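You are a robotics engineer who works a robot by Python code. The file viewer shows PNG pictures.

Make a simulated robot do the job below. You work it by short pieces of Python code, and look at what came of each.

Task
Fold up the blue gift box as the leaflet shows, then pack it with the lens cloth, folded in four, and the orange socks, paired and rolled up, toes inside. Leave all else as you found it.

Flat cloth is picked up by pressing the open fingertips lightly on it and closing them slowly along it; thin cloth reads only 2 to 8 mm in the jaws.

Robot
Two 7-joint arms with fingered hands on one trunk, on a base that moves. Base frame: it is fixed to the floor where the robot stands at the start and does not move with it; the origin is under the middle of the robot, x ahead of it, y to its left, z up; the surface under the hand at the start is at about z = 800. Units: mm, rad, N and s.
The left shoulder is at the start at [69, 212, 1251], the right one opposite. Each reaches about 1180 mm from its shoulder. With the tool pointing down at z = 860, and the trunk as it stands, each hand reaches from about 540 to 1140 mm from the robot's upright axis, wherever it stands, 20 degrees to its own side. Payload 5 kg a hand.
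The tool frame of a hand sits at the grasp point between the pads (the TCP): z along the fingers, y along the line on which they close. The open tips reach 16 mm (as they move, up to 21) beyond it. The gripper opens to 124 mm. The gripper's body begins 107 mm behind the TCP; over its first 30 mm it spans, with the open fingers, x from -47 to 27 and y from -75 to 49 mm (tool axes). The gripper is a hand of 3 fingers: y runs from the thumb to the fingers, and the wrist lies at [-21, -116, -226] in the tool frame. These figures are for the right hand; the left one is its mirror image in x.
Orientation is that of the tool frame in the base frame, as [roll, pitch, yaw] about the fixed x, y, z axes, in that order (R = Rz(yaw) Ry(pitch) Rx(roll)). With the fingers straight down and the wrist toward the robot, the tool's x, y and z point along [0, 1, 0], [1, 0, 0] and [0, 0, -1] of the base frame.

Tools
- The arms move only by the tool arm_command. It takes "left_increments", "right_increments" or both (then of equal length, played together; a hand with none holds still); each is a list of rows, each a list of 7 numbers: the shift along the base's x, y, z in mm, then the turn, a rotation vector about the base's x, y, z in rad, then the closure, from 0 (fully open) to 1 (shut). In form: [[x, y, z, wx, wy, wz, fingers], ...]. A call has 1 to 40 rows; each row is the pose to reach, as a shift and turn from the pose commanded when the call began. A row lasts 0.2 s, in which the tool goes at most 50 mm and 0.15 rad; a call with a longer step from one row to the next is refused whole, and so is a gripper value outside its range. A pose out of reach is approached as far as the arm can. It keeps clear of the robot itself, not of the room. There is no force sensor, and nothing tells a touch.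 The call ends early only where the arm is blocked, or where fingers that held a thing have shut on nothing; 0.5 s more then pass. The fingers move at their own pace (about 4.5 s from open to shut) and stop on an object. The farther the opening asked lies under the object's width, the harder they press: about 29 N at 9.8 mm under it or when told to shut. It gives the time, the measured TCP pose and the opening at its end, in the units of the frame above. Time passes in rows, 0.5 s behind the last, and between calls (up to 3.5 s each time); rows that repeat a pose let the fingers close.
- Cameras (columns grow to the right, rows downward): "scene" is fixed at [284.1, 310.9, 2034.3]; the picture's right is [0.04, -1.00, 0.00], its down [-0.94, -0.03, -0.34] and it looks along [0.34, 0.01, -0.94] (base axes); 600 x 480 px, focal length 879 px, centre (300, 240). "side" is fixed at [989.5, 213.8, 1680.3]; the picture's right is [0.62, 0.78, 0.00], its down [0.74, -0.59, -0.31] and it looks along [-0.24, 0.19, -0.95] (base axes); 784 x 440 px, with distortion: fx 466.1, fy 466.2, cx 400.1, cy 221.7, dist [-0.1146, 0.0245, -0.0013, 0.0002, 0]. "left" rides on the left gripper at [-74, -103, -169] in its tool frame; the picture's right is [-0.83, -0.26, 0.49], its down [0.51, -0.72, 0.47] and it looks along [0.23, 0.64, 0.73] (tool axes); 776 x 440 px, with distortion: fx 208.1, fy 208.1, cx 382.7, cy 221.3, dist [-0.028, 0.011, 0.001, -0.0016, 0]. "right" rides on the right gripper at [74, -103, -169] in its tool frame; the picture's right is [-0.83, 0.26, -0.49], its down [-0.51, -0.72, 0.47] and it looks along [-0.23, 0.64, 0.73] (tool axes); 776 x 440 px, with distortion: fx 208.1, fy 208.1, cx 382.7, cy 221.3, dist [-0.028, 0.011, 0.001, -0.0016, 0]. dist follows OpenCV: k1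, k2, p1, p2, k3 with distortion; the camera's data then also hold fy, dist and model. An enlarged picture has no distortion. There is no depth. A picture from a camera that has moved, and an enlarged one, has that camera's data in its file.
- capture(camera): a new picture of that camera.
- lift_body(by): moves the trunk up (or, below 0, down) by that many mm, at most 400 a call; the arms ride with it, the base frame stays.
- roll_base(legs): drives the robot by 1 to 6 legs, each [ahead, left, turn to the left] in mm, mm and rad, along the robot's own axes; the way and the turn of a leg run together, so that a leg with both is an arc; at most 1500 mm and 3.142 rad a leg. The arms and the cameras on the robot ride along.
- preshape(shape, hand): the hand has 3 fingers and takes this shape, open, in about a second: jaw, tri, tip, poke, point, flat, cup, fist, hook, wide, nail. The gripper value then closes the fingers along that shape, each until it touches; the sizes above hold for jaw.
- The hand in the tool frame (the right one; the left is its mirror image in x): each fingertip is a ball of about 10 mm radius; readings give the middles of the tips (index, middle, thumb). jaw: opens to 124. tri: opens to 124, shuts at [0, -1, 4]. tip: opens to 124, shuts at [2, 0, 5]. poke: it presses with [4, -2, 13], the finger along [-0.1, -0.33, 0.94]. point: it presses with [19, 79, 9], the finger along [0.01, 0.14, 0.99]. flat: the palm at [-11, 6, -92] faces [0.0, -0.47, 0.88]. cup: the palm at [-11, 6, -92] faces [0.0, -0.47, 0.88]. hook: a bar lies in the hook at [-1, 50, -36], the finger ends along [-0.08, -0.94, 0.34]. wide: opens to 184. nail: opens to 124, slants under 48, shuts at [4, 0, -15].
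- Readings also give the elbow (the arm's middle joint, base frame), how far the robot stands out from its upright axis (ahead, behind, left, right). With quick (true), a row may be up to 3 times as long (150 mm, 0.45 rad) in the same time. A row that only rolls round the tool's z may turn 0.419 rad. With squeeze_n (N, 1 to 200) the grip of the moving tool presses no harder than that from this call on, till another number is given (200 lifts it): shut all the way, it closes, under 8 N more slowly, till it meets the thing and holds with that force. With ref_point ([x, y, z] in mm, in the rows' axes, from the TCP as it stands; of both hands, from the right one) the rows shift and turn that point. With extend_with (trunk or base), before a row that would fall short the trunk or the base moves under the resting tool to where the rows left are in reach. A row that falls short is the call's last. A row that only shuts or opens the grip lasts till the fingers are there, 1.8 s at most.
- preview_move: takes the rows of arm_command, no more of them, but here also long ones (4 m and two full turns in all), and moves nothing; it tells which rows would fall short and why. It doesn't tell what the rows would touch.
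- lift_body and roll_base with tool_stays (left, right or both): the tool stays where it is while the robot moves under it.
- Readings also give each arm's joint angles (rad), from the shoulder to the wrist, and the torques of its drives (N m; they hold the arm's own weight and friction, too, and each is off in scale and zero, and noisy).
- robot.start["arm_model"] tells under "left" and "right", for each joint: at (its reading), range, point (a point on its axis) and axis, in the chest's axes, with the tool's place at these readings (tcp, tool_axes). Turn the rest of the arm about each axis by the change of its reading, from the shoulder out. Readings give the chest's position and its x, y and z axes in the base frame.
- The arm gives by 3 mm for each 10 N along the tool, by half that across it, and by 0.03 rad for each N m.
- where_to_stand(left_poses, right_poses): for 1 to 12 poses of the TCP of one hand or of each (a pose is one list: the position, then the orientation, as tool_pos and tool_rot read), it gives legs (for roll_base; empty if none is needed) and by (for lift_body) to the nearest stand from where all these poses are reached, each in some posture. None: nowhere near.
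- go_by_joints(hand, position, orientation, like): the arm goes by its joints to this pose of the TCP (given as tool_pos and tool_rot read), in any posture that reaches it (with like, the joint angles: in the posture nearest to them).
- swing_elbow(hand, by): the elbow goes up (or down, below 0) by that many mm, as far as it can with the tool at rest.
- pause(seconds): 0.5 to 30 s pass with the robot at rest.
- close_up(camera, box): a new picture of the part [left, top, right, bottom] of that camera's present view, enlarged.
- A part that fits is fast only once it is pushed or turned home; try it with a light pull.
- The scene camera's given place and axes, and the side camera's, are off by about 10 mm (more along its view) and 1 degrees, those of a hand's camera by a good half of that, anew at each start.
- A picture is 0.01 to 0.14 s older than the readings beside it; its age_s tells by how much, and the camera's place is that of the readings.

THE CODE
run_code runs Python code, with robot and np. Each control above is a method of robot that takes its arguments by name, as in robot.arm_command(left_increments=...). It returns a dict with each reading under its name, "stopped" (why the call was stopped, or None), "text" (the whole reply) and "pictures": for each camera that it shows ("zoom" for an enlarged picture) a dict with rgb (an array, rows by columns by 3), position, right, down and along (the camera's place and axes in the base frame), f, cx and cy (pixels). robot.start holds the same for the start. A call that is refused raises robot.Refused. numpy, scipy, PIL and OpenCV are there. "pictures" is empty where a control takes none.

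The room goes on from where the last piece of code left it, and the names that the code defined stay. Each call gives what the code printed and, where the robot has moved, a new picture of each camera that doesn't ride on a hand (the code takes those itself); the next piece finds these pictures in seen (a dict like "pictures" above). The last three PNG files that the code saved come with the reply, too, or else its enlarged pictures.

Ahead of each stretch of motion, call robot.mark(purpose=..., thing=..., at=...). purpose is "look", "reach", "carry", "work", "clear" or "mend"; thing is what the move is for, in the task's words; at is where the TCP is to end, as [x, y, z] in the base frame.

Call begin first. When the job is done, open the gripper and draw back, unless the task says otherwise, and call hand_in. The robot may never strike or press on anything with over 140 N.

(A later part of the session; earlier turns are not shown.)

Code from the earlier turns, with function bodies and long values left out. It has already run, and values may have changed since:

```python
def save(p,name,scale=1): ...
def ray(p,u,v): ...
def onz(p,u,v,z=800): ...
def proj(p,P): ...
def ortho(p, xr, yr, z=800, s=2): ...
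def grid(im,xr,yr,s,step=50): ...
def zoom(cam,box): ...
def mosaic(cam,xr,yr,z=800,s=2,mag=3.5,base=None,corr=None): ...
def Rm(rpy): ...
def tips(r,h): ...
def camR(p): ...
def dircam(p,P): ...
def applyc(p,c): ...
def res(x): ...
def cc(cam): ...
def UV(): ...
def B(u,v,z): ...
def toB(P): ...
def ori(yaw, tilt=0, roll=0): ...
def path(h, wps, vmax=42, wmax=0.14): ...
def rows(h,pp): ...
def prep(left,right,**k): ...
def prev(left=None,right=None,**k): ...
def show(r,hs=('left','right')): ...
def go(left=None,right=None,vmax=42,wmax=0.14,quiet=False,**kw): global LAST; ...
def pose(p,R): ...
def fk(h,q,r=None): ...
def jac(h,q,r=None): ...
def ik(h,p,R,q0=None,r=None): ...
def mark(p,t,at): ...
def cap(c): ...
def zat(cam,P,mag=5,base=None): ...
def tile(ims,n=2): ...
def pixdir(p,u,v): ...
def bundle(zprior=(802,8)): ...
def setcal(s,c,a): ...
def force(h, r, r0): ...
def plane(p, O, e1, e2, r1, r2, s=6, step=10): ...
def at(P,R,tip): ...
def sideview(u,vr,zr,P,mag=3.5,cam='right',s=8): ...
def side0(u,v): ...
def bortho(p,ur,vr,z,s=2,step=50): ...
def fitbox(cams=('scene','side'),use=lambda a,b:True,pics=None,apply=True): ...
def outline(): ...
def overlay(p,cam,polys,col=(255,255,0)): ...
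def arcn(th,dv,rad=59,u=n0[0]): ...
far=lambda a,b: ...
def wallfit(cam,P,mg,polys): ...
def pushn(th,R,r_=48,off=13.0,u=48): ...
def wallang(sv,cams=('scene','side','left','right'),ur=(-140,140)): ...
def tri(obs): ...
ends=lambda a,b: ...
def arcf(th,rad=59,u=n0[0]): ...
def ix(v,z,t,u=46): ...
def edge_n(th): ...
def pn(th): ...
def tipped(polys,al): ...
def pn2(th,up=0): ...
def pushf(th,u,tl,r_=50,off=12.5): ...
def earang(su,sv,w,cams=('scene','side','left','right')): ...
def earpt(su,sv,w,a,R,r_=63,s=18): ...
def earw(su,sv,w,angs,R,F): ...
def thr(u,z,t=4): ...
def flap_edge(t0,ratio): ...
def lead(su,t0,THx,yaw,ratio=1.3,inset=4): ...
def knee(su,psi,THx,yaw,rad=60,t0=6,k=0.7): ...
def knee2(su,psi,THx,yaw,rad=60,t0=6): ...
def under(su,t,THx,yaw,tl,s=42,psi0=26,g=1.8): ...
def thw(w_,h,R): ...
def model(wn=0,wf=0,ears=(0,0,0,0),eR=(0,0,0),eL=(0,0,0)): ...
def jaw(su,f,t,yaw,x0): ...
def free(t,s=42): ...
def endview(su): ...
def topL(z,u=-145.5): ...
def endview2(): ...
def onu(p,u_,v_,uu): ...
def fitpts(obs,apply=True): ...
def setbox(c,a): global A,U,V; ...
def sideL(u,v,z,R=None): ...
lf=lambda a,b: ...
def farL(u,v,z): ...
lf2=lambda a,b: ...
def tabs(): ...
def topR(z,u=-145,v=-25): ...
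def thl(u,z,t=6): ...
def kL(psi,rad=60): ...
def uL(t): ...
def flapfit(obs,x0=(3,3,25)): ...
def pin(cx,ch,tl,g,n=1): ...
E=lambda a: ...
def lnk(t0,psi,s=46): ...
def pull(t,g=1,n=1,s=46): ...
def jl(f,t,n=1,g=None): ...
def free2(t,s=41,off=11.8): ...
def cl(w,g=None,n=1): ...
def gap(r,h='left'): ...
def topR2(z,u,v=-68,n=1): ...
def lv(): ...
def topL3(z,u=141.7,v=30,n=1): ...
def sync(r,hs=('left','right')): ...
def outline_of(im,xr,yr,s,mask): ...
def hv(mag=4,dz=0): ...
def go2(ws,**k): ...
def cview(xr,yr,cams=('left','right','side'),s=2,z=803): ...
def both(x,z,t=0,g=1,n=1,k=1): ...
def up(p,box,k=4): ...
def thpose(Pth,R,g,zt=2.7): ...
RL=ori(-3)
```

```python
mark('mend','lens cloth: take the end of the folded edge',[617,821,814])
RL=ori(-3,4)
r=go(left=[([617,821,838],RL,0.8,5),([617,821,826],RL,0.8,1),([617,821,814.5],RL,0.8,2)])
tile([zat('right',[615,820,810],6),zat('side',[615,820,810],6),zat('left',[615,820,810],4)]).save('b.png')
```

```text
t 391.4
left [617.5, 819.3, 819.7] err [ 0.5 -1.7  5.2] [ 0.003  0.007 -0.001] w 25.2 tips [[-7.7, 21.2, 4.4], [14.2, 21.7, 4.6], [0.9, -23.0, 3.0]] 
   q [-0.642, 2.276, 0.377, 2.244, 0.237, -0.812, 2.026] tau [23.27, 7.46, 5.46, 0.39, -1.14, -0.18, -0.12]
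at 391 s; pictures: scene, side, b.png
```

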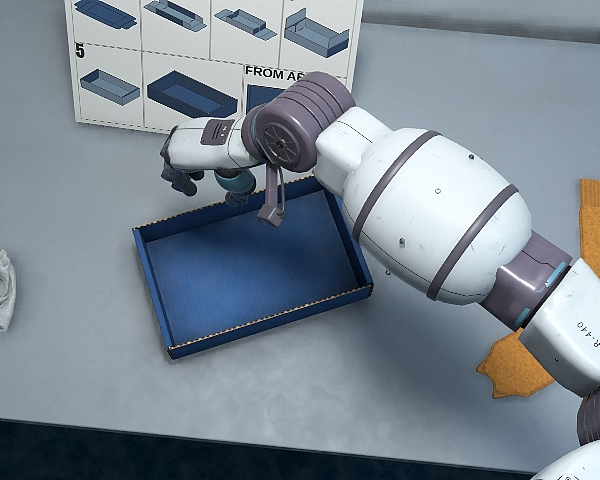

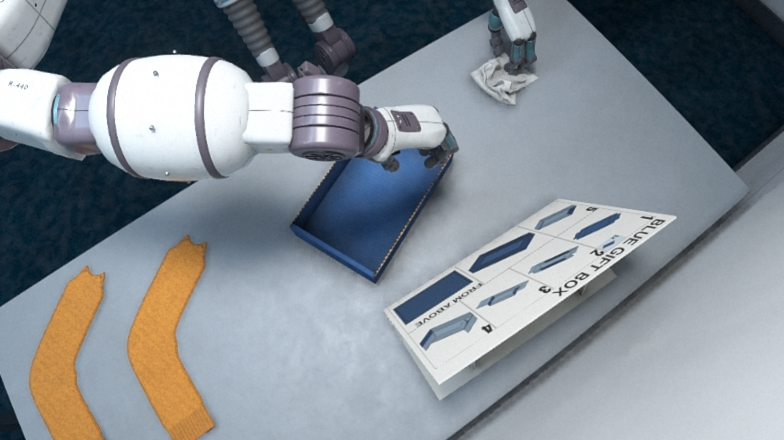

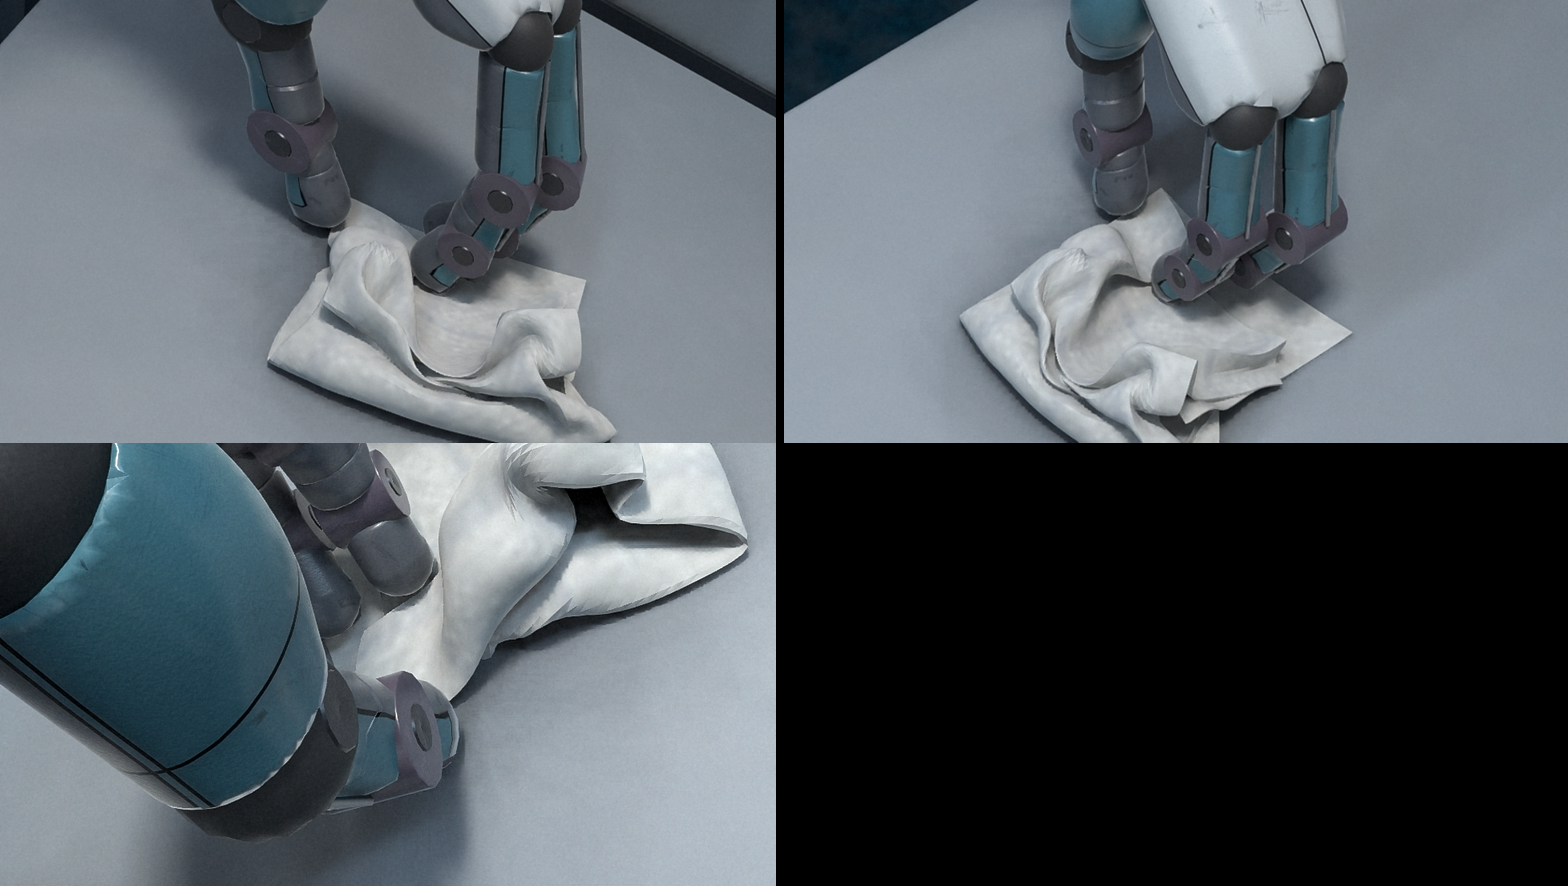

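```python
RL=ori(-3,7)
r=go(left=[([617,821,813.5],RL,1.0,8),(None,None,1.0,1)],squeeze_n=20)
mark('mend','lens cloth: lift it by the end of the folded edge',[617,816,850])
r=go(left=[([617,820,824],RL,1,1),([617,816,850],ori(-3,3),1,2)])
tile([zat('right',[620,810,825],6),zat('side',[620,810,825],6),zat('left',[620,810,825],3)]).save('b.png')
```

```text
t 393.7
left [618.3, 819.3, 817.5] err [ 1.3 -1.7  4. ] [-0.    -0.     0.001] w 7.2 tips [[-9.2, 10.8, 4.3], [15.5, 8.7, 1.6], [-0.5, -5.8, 1.2]] 
   q [-0.679, 2.241, 0.398, 2.258, 0.141, -0.866, 2.056] tau [24.39, 7.29, 5.88, 0.75, -1.09, 0.07, -0.1]
t 395.0
left [618.0, 815.4, 850.2] err [ 1.  -0.6  0.2] [-0.002 -0.    -0.   ] w 6.7 tips [[-7.5, 11.8, 4.0], [15.6, 7.6, 1.8], [-0.5, -5.8, 1.2]] 
   q [-0.545, 2.29, 0.347, 2.279, 0.318, -0.791, 1.998] tau [28.64, 9.89, 8.51, -0.49, -1.85, -0.46, 0.04]
at 395 s; pictures: scene, side, b.png
```

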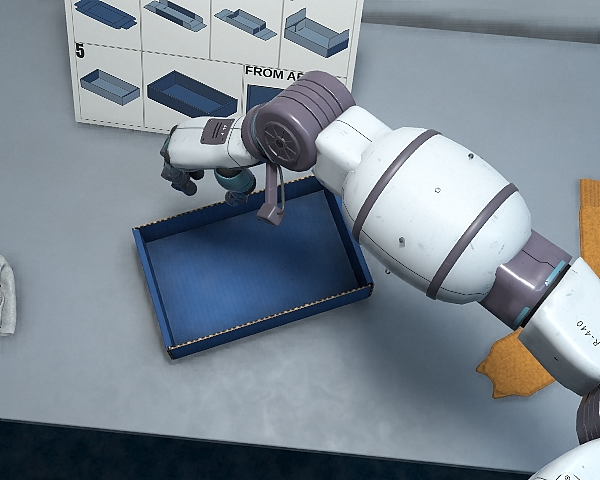

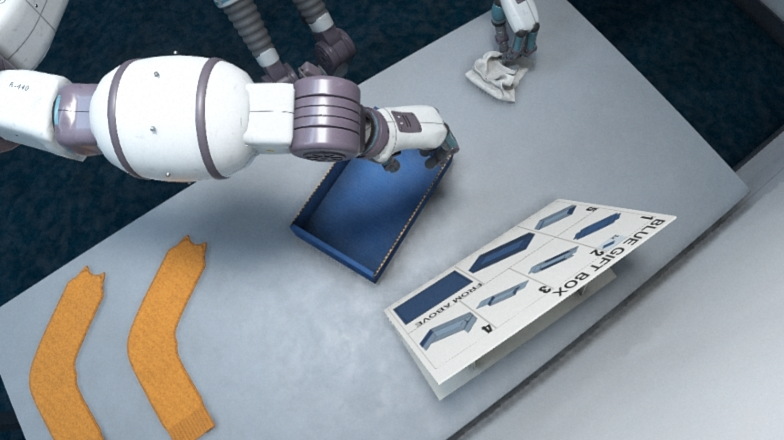

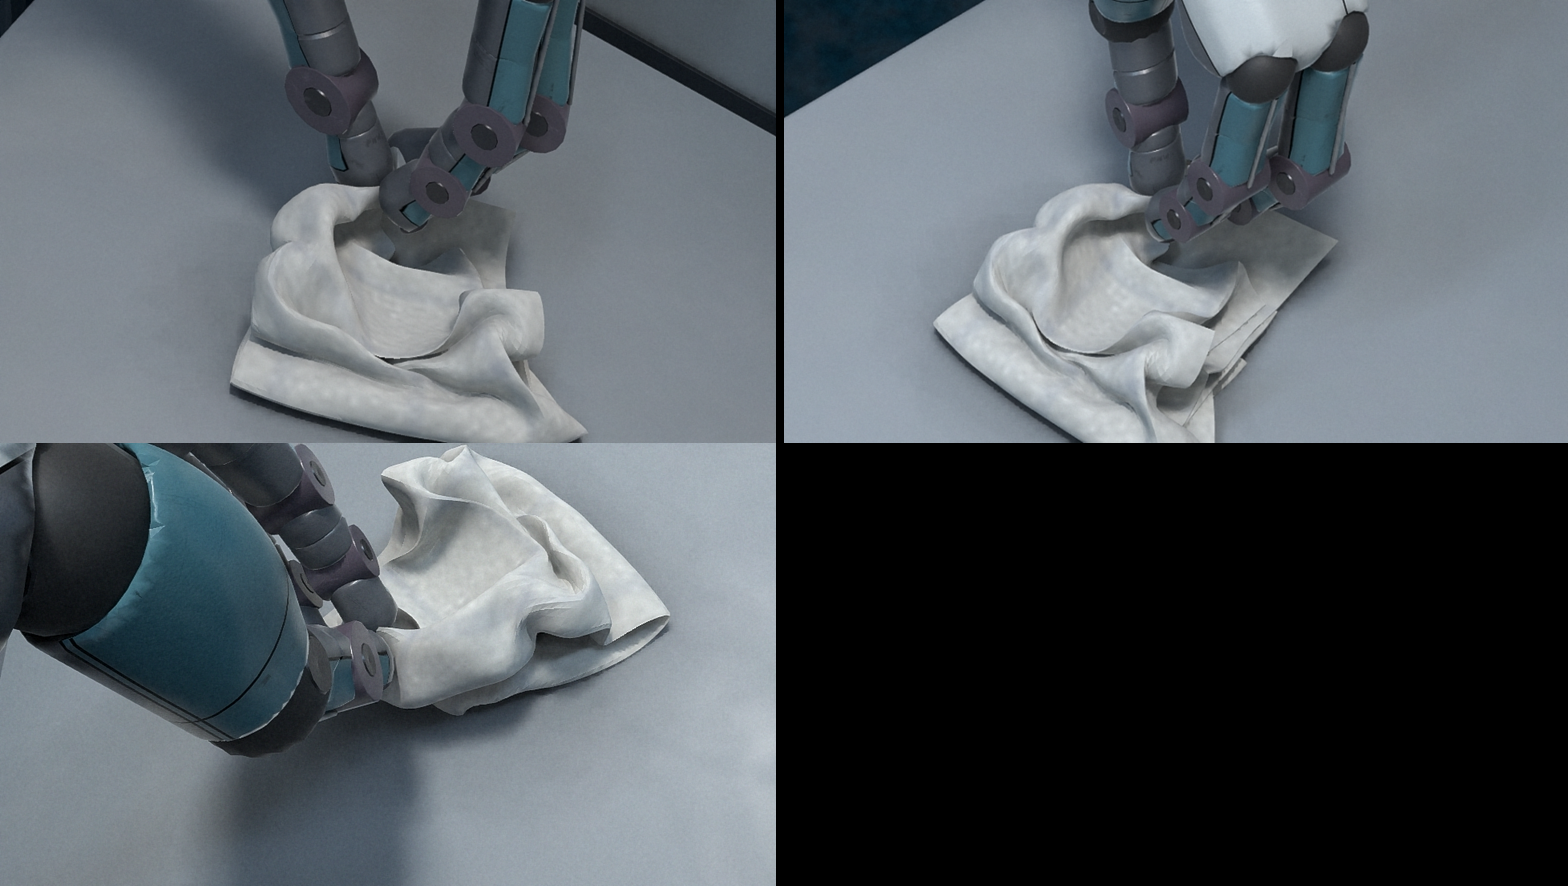

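```python
mark('mend','lens cloth: let it hang out',[617,790,1085])
r=go(left=[([617,795,930],ori(-3,0),1,3),([617,790,1085],ori(-3,0),1,4)])
tile([zat('right',[620,790,960],2.2),zat('side',[620,790,960],3),zat('left',[620,790,960],2),zat('scene',[620,790,900],2)]).save('b.png')
```

```text
t 397.8
left [617.2, 788.6, 1085.6] err [ 0.2 -1.4  0.6] [0.    0.    0.002] w 6.7 tips [[-7.5, 11.8, 4.0], [15.6, 7.6, 1.8], [-0.5, -5.8, 1.2]] 
   q [-0.005, 2.292, 0.407, 2.344, 1.187, -0.763, 1.424] tau [22.98, 16.39, 10.15, -7.96, -1.88, 0.32, 0.19]
at 398 s; pictures: scene, side, b.png
```

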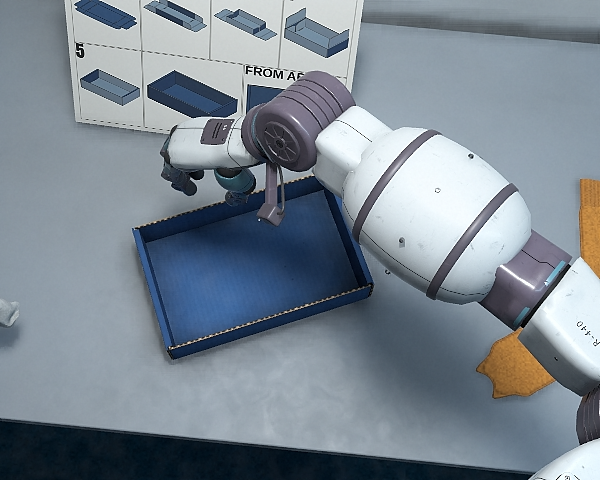

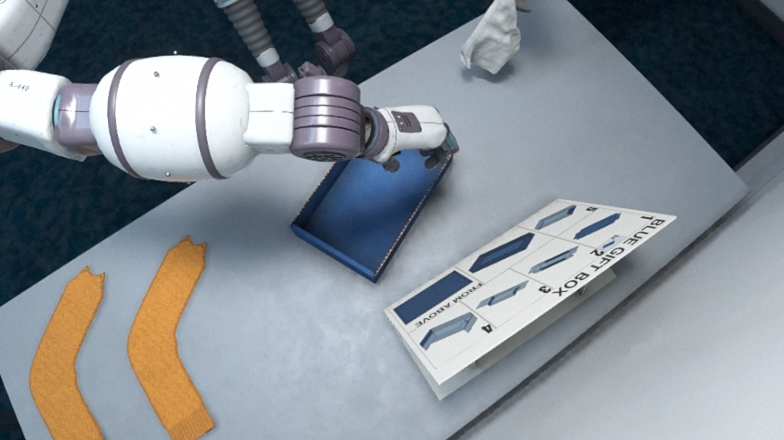

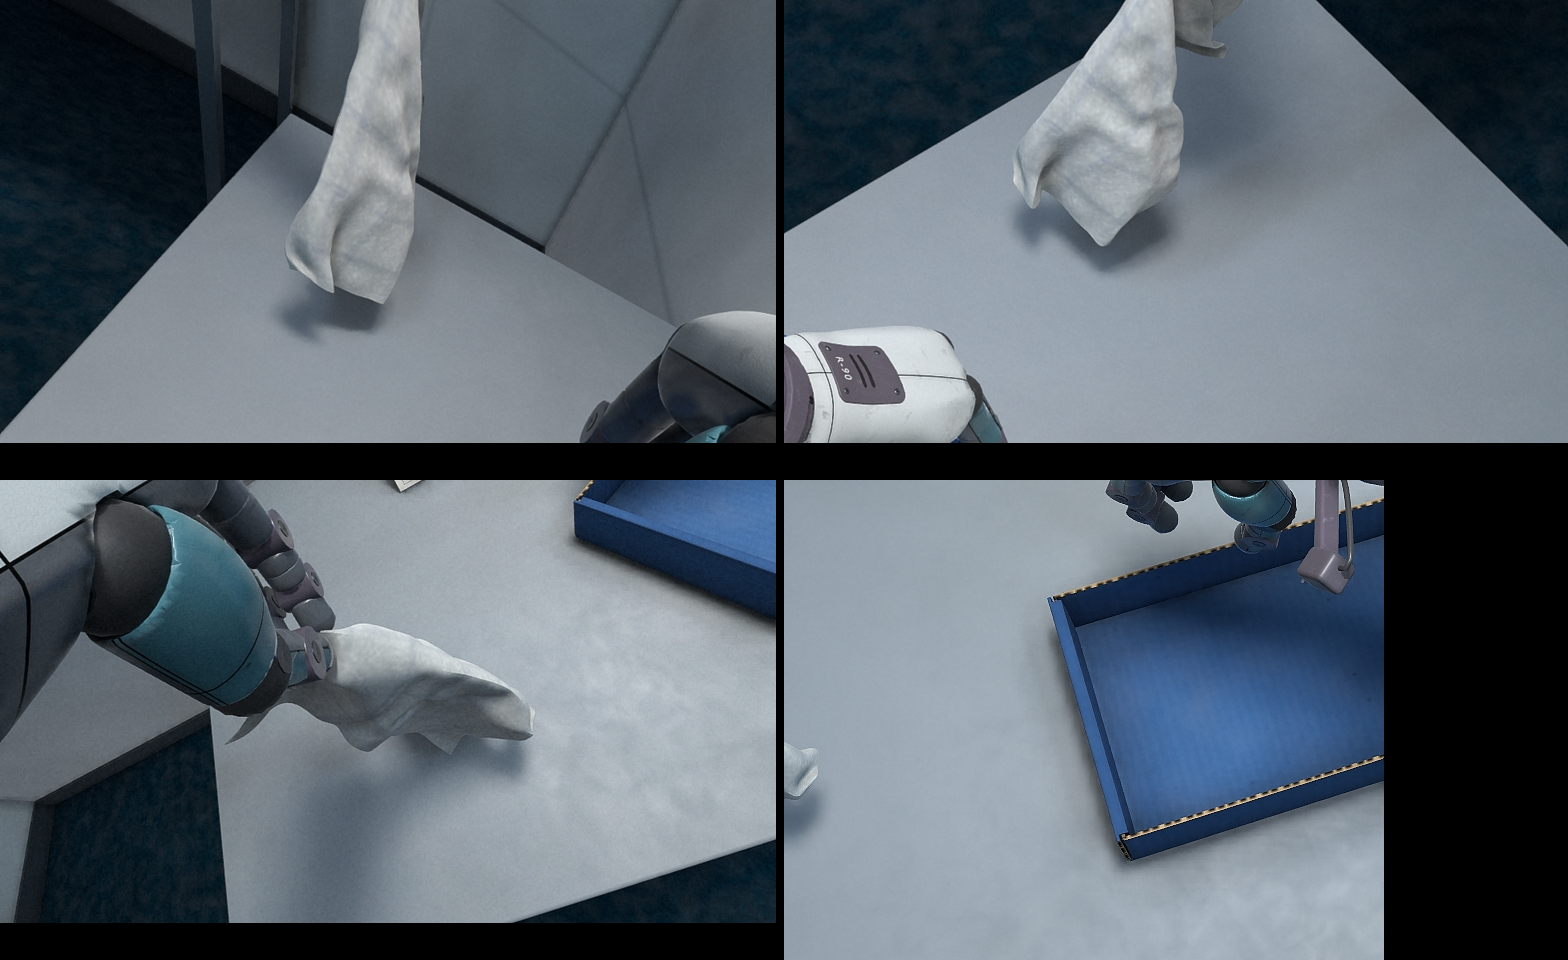

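```python
mark('mend','lens cloth: lay the strip out again',[617,1060,826])
RL=ori(-5,0)
Lw=[([617,800,1062],RL,1,1),([617,850,1015],RL,1,2),([617,960,905],RL,1,4),([617,1030,842],RL,1,3),([617,1060,826],RL,1,2)]
Rw=[([720,470,980],ori(55),0.75,3),([660,640,920],ori(25),0.8,5),([615,770,875],ori(5),0.8,4)]
r=go(left=Lw,right=Rw)
cview((520,760),(750,1100),s=1.8)
tile([zat('right',[620,830,810],3),zat('side',[620,900,810],4),zat('left',[620,830,810],4),zat('left',[640,980,810],2.5)]).save('b.png')
```

```text
t 402.1
left [616.9, 1058.6, 826.0] err [-0.1 -1.4  0. ] [0.002 0.001 0.   ] w 6.7 tips [[-7.5, 11.8, 4.0], [15.6, 7.6, 1.8], [-0.5, -5.8, 1.2]] 
   q [-0.183, 1.864, -0.01, 1.981, 0.754, -0.365, 1.093] tau [20.34, 26.79, 11.78, -1.65, -1.24, 0.66, 0.03]
right [616.4, 769.5, 874.9] err [ 1.4 -0.5 -0.1] [-0.003 -0.002  0.002] w 26.1 tips [[9.0, 21.8, 4.3], [-16.1, 23.0, 4.8], [0.1, -22.8, 2.7]] 
   q [1.817, 0.166, -1.698, 1.904, 0.675, -1.574, 1.707] tau [38.15, -3.58, 17.52, 4.71, -1.21, -0.03, 0.02]
at 402 s; pictures: scene, side, a.png, b.png
```

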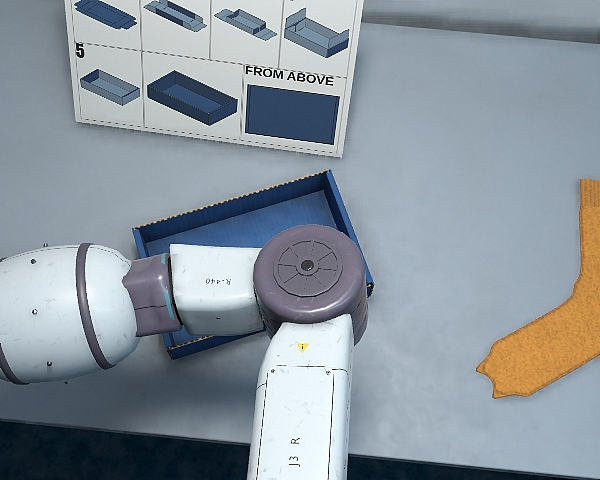

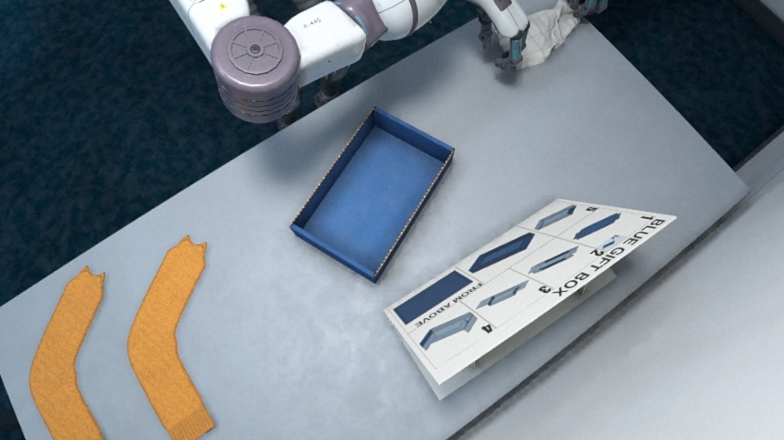

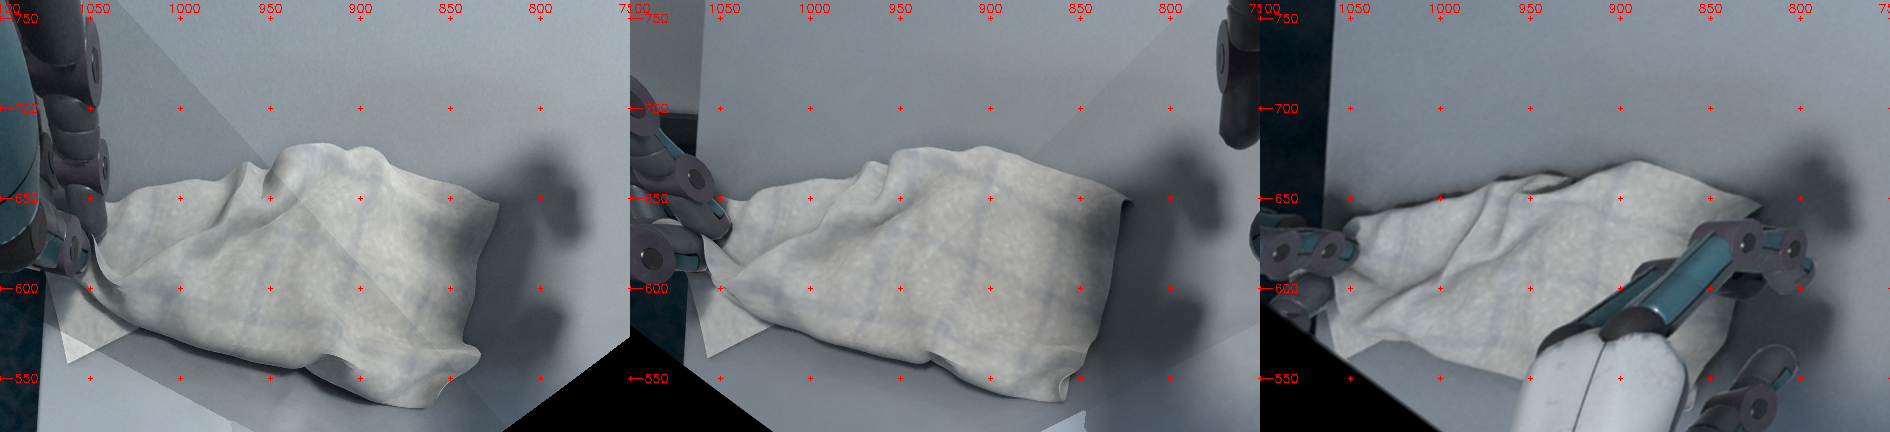

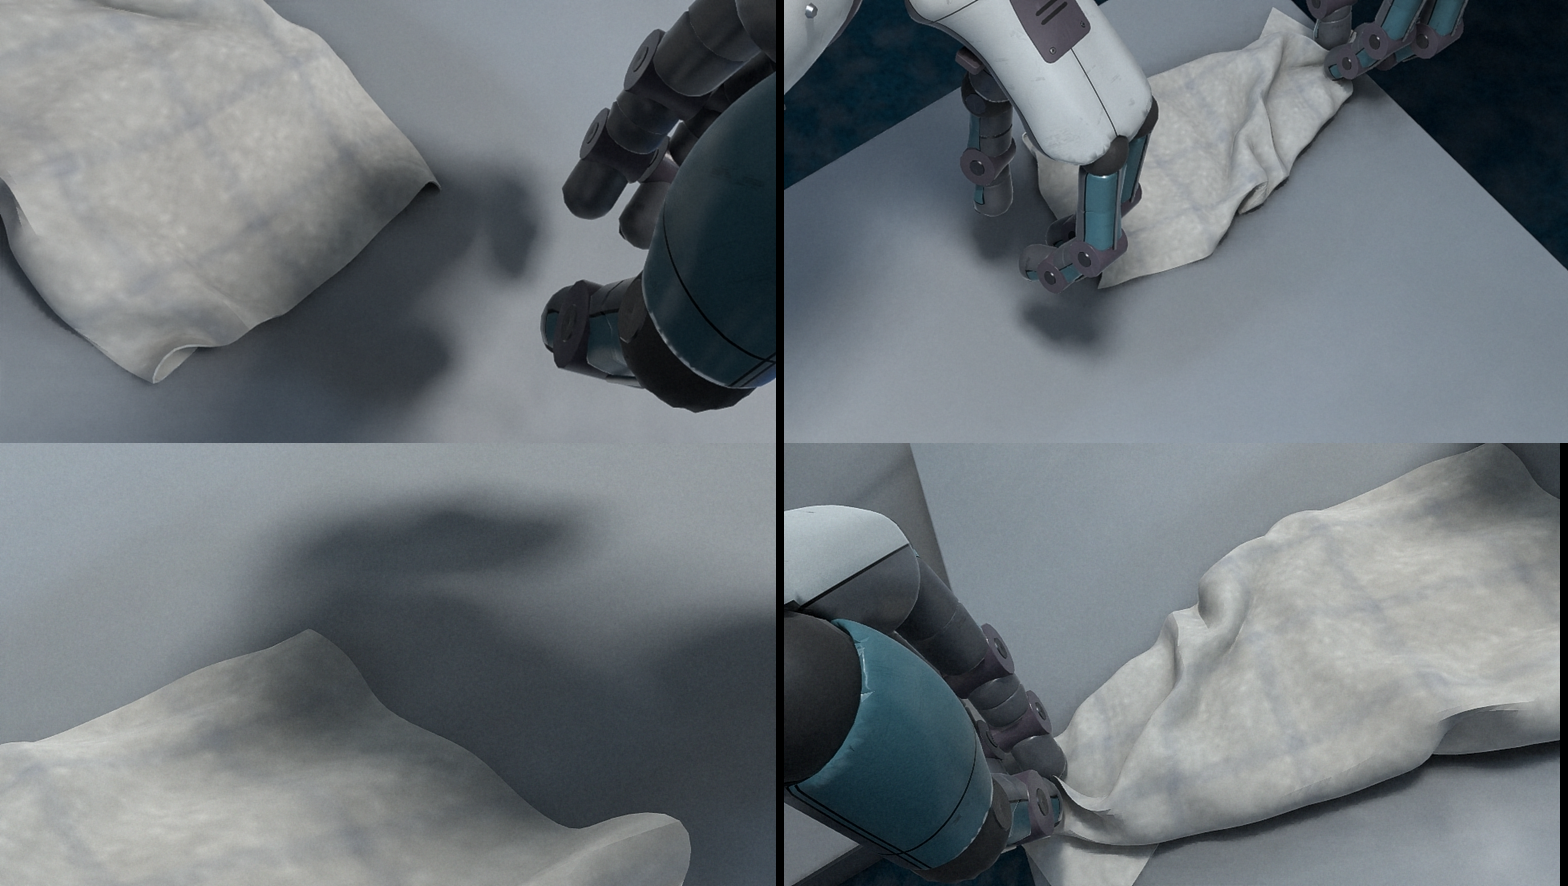

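```python
mark('mend','lens cloth: take the other end of the folded edge',[557,872,812])
RL=ori(-20,0); RR=ori(-6,3)
Lw=[([617,1062,828],RL,1,4)]
Rw=[([575,845,860],ori(-2,2),0.8,2),([557,872,840],RR,0.8,2)]
r=go(left=Lw,right=Rw)
cview((510,690),(790,950),s=3)
tile([zat('right',[556,870,810],4),zat('side',[556,870,810],6),zat('left',[556,870,810],5)]).save('b.png')
```

```text
t 403.6
left [616.9, 1060.4, 828.4] err [-0.1 -1.6  0.4] [ 0.002 -0.001  0.005] w 6.7 tips [[-7.5, 11.8, 4.0], [15.6, 7.6, 1.8], [-0.5, -5.8, 1.2]] 
   q [-0.211, 2.046, -0.131, 1.911, 0.798, -0.038, 0.977] tau [22.61, 26.16, 9.81, -4.12, -0.85, 0.83, 0.11]
right [558.0, 871.6, 840.2] err [ 1.  -0.4  0.2] [ 0.004 -0.003 -0.001] w 26.1 tips [[9.0, 21.8, 4.3], [-16.1, 23.0, 4.8], [0.1, -22.8, 2.7]] 
   q [1.621, -0.105, -1.656, 1.731, 0.499, -1.838, 1.861] tau [35.12, -9.68, 16.09, 6.95, -1.24, -0.25, -0.05]
at 404 s; pictures: scene, side, a.png, b.png
```

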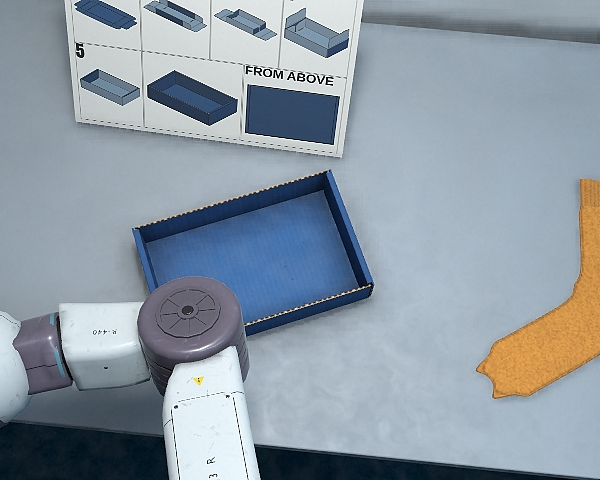

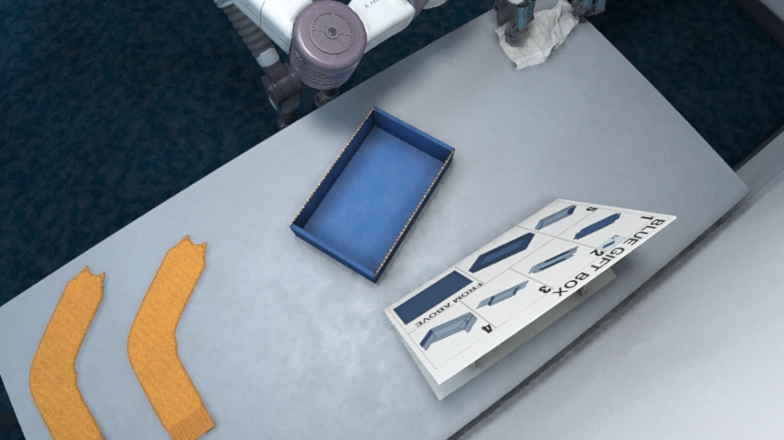

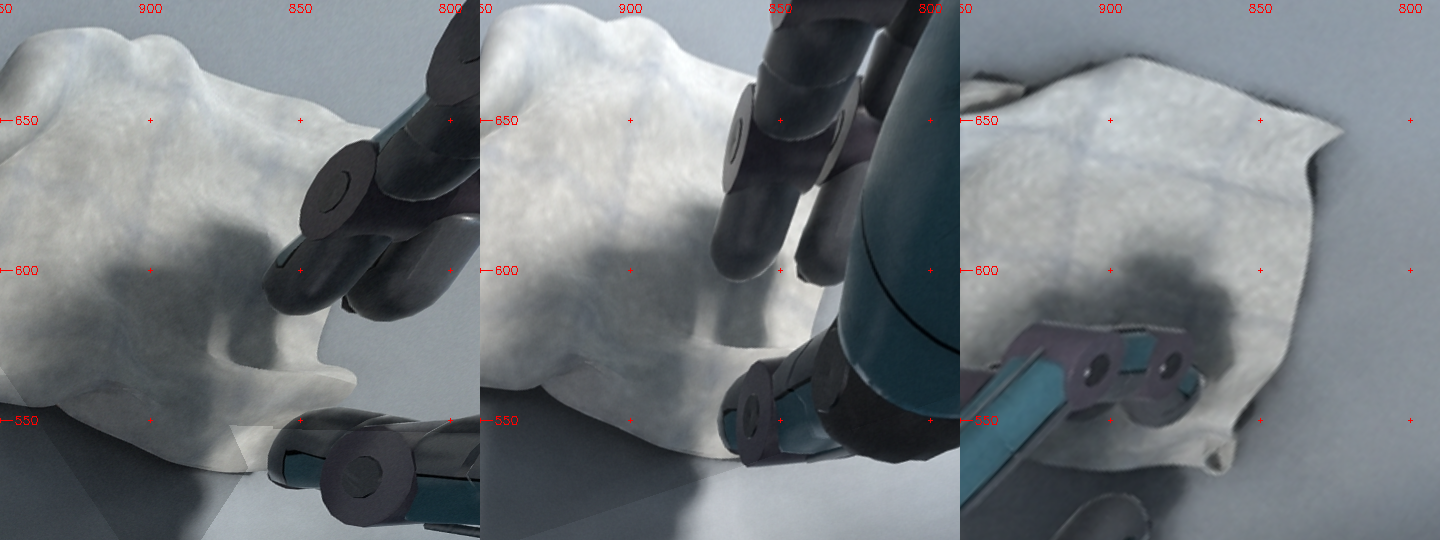

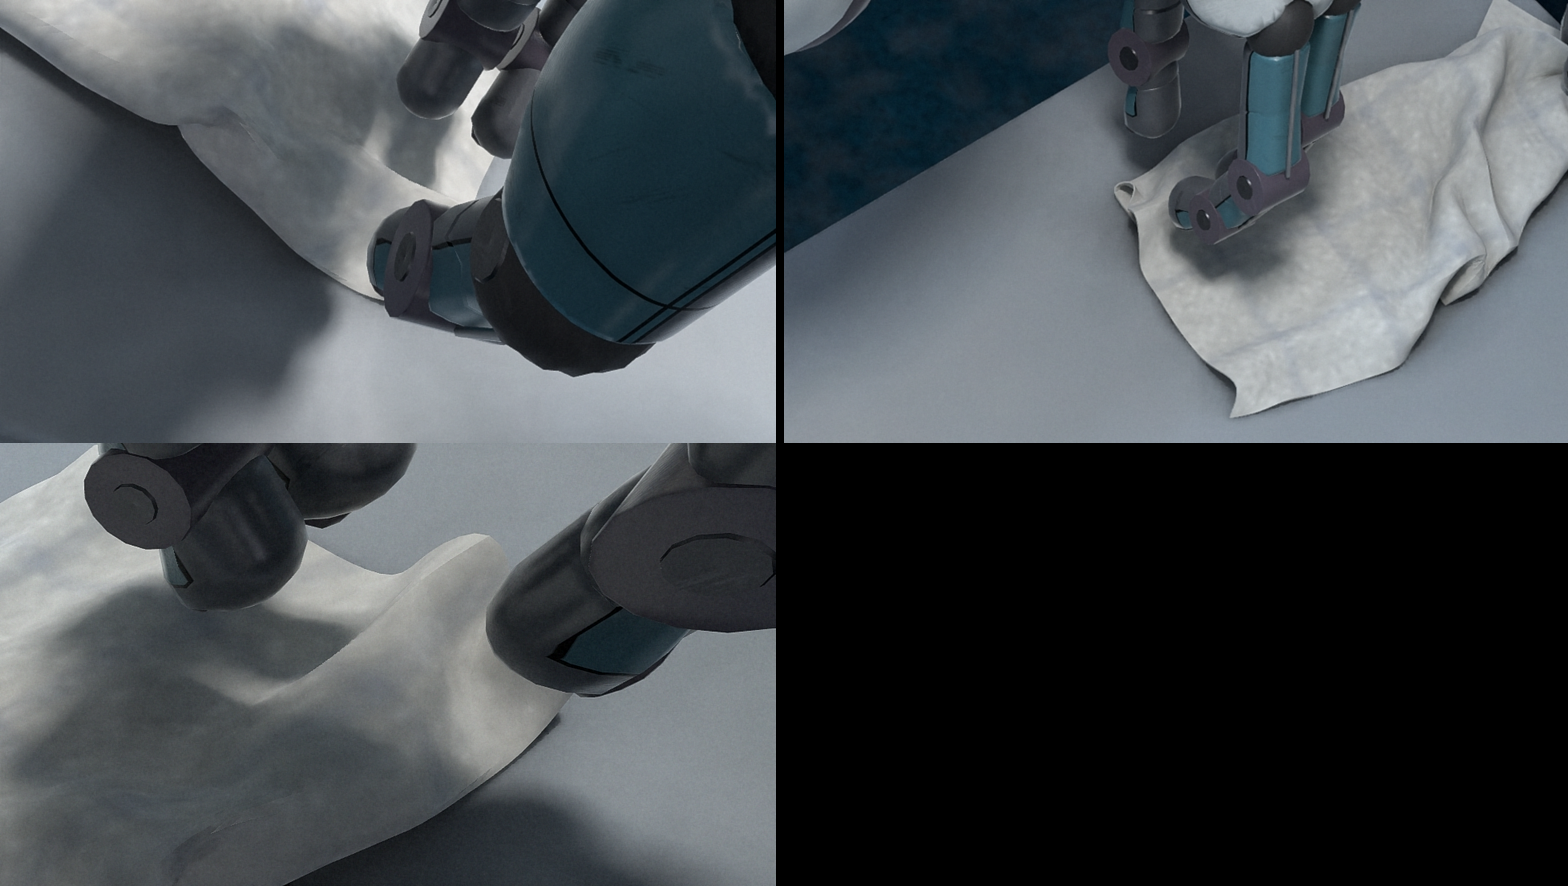

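```python
r=go(right=[([554,871,824],RR,0.8,1),([554,871,811],RR,0.8,2)])
r=go(right=[([554,871,810],ori(-6,4),1.0,8),(None,None,1.0,1)],squeeze_n=20)
r=go(right=[([554,871,822],RR,1.0,1),([558,868,850],ori(-4,2),1.0,2)])
tile([zat('right',[556,870,830],3),zat('side',[556,870,830],5),zat('left',[556,870,830],3)]).save('b.png')
```

```text
t 404.7
right [554.5, 870.9, 815.0] err [ 0.5 -0.1  4. ] [0.006 0.003 0.001] w 26.4 tips [[9.0, 21.8, 4.3], [-16.1, 23.0, 4.8], [0.1, -22.8, 2.7]] 
   q [1.548, -0.098, -1.642, 1.712, 0.422, -1.829, 1.822] tau [29.77, -8.5, 12.25, 5.87, -0.51, -0.2, -0.11]
t 406.6
right [555.3, 870.4, 812.9] err [ 1.3 -0.6  2.9] [ 0.004 -0.002 -0.001] w 9.6 tips [[8.7, 11.2, 4.2], [-14.8, 11.5, 2.8], [2.4, -7.4, 0.3]] 
   q [1.548, -0.099, -1.656, 1.714, 0.403, -1.834, 1.831] tau [29.68, -10.53, 12.86, 6.13, -0.26, 0.13, 0.01]
t 408.2
right [559.3, 867.0, 850.0] err [ 1.3 -1.   0. ] [-0.    -0.004 -0.005] w 8.1 tips [[8.7, 11.2, 4.2], [-16.0, 11.0, 3.8], [2.4, -7.4, 0.3]] 
   q [1.585, -0.084, -1.599, 1.754, 0.468, -1.848, 1.778] tau [33.71, -10.59, 16.48, 7.4, -1.15, -0.13, 0.09]
at 409 s; pictures: scene, side, b.png
```

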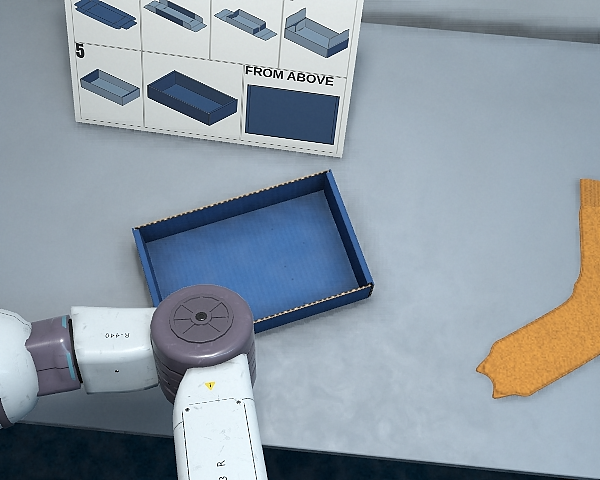

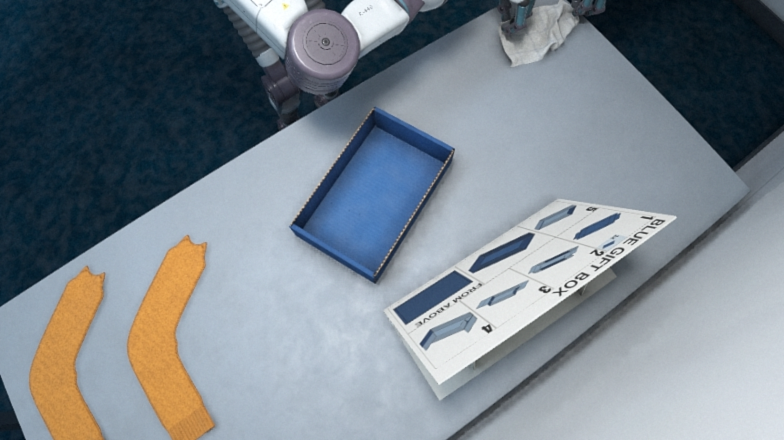

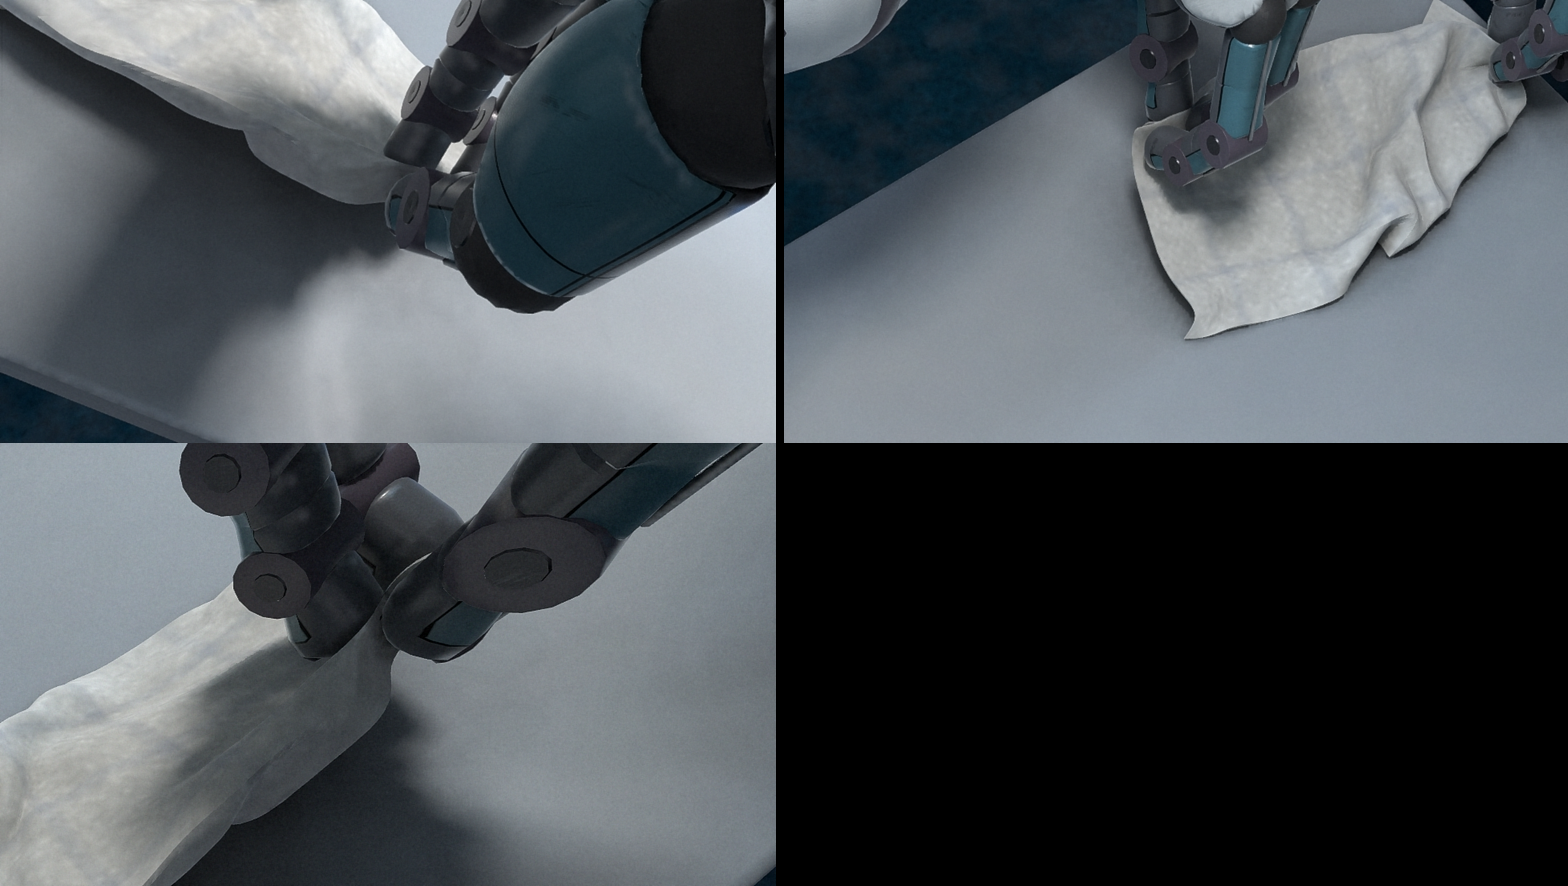

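```python
mark('mend','lens cloth: hang the doubled strip straight',[665,1075,975])
RL=ori(-5,0); RR=ori(-3,0)
Lw=[([620,1064,870],ori(-15),1,2),([665,1075,975],RL,1,4)]
Rw=[([590,864,880],RR,1,2),([655,860,973],RR,1,4)]
r=go(left=Lw,right=Rw)
tile([zat('right',[660,970,900],1.6),zat('side',[660,970,900],3),zat('left',[660,970,900],1.6),cap('left')]).save('b.png')
```

```text
t 411.1
left [665.4, 1073.7, 975.0] err [ 0.4 -1.3  0. ] [-0.002 -0.003 -0.004] w 6.7 tips [[-7.5, 11.8, 4.0], [15.6, 7.6, 1.8], [-0.5, -5.8, 1.2]] 
   q [-0.003, 2.372, -0.288, 1.943, 1.061, -0.002, 1.196] tau [25.31, 24.98, 6.99, -9.07, -0.88, 0.53, 0.06]
right [655.8, 857.8, 973.5] err [ 0.8 -2.2  0.5] [ 0.004 -0.001 -0.001] w 8.1 tips [[8.7, 11.2, 4.2], [-16.0, 11.0, 3.8], [2.4, -7.4, 0.3]] 
   q [1.887, -0.04, -1.546, 1.658, 0.791, -1.71, 1.695] tau [39.48, -4.61, 18.13, 2.4, -1.27, -0.02, 0.08]
at 412 s; pictures: scene, side, b.png
```

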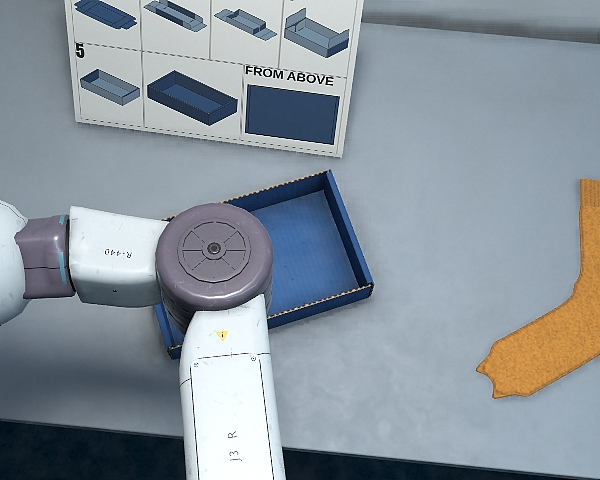

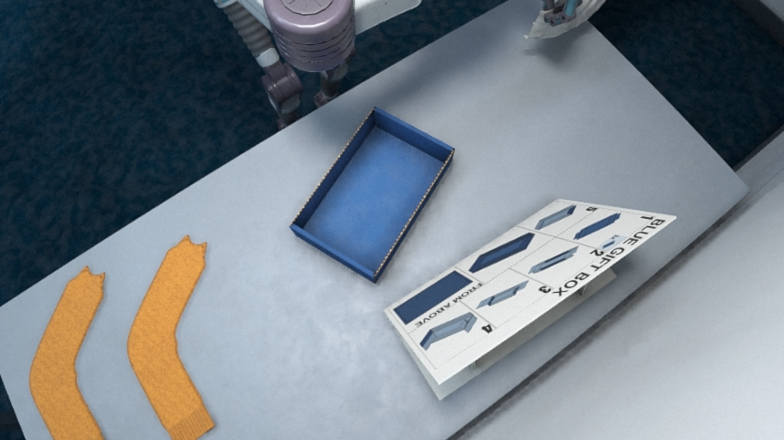

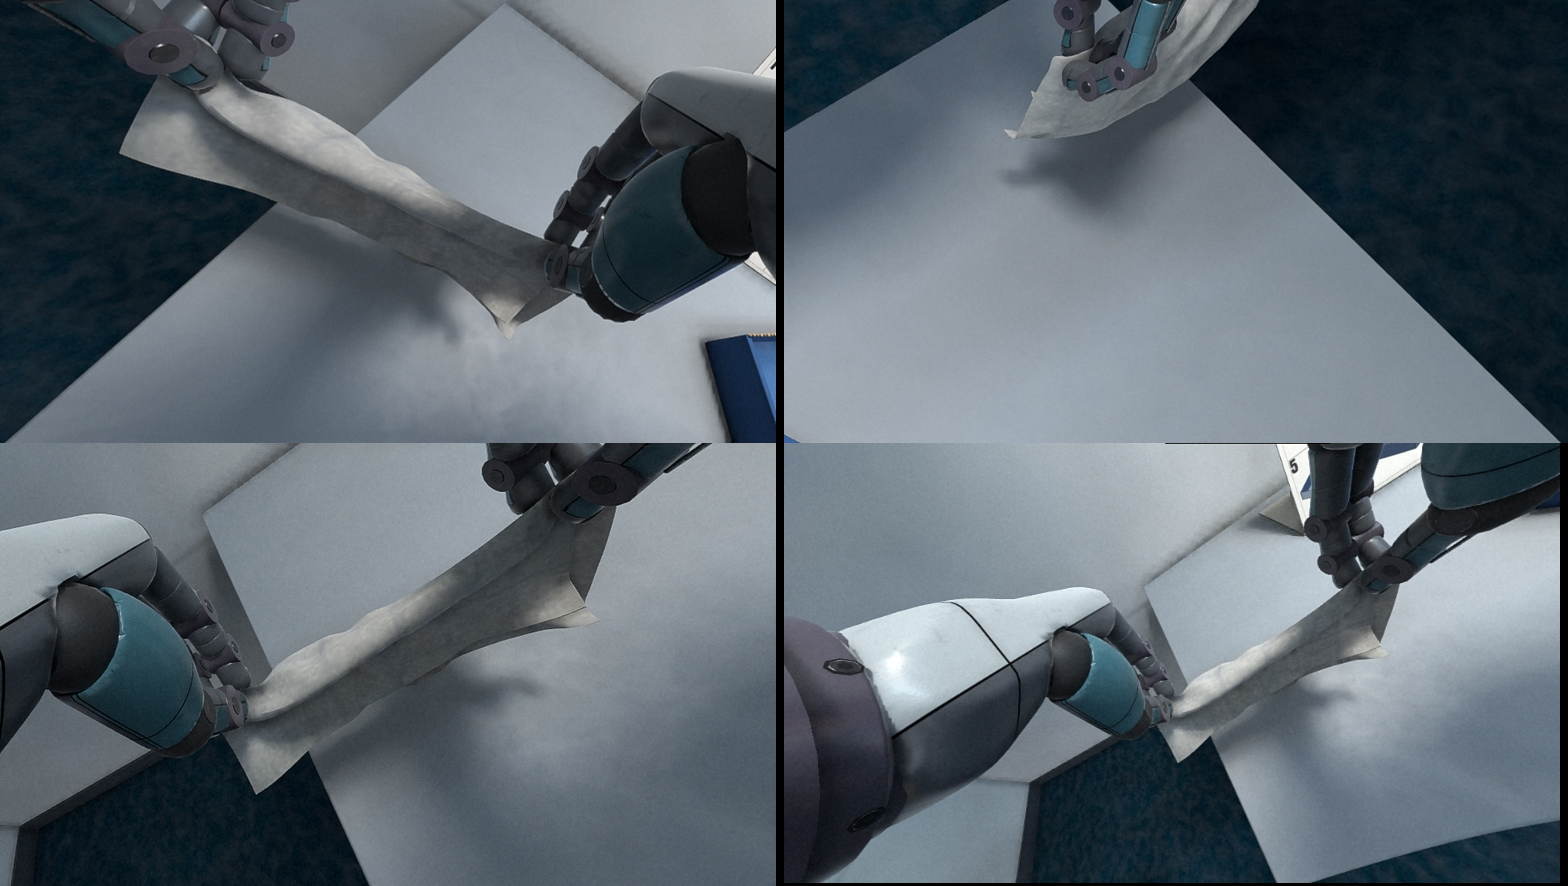

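```python
pa=zat('right',[660,1050,900],3); pb=zat('left',[660,1080,900],3); pc=zat('right',[650,850,890],3); pd=zat('left',[650,870,890],3); pe=zat('side',[655,900,880],6); pf=zat('side',[665,1030,870],6)
tile([up(p,(0,0,776,440),1) for p in (pa,pb,pc,pd,pe,pf)]).save('b.png')
```

```text
at 412 s; pictures: b.png
```

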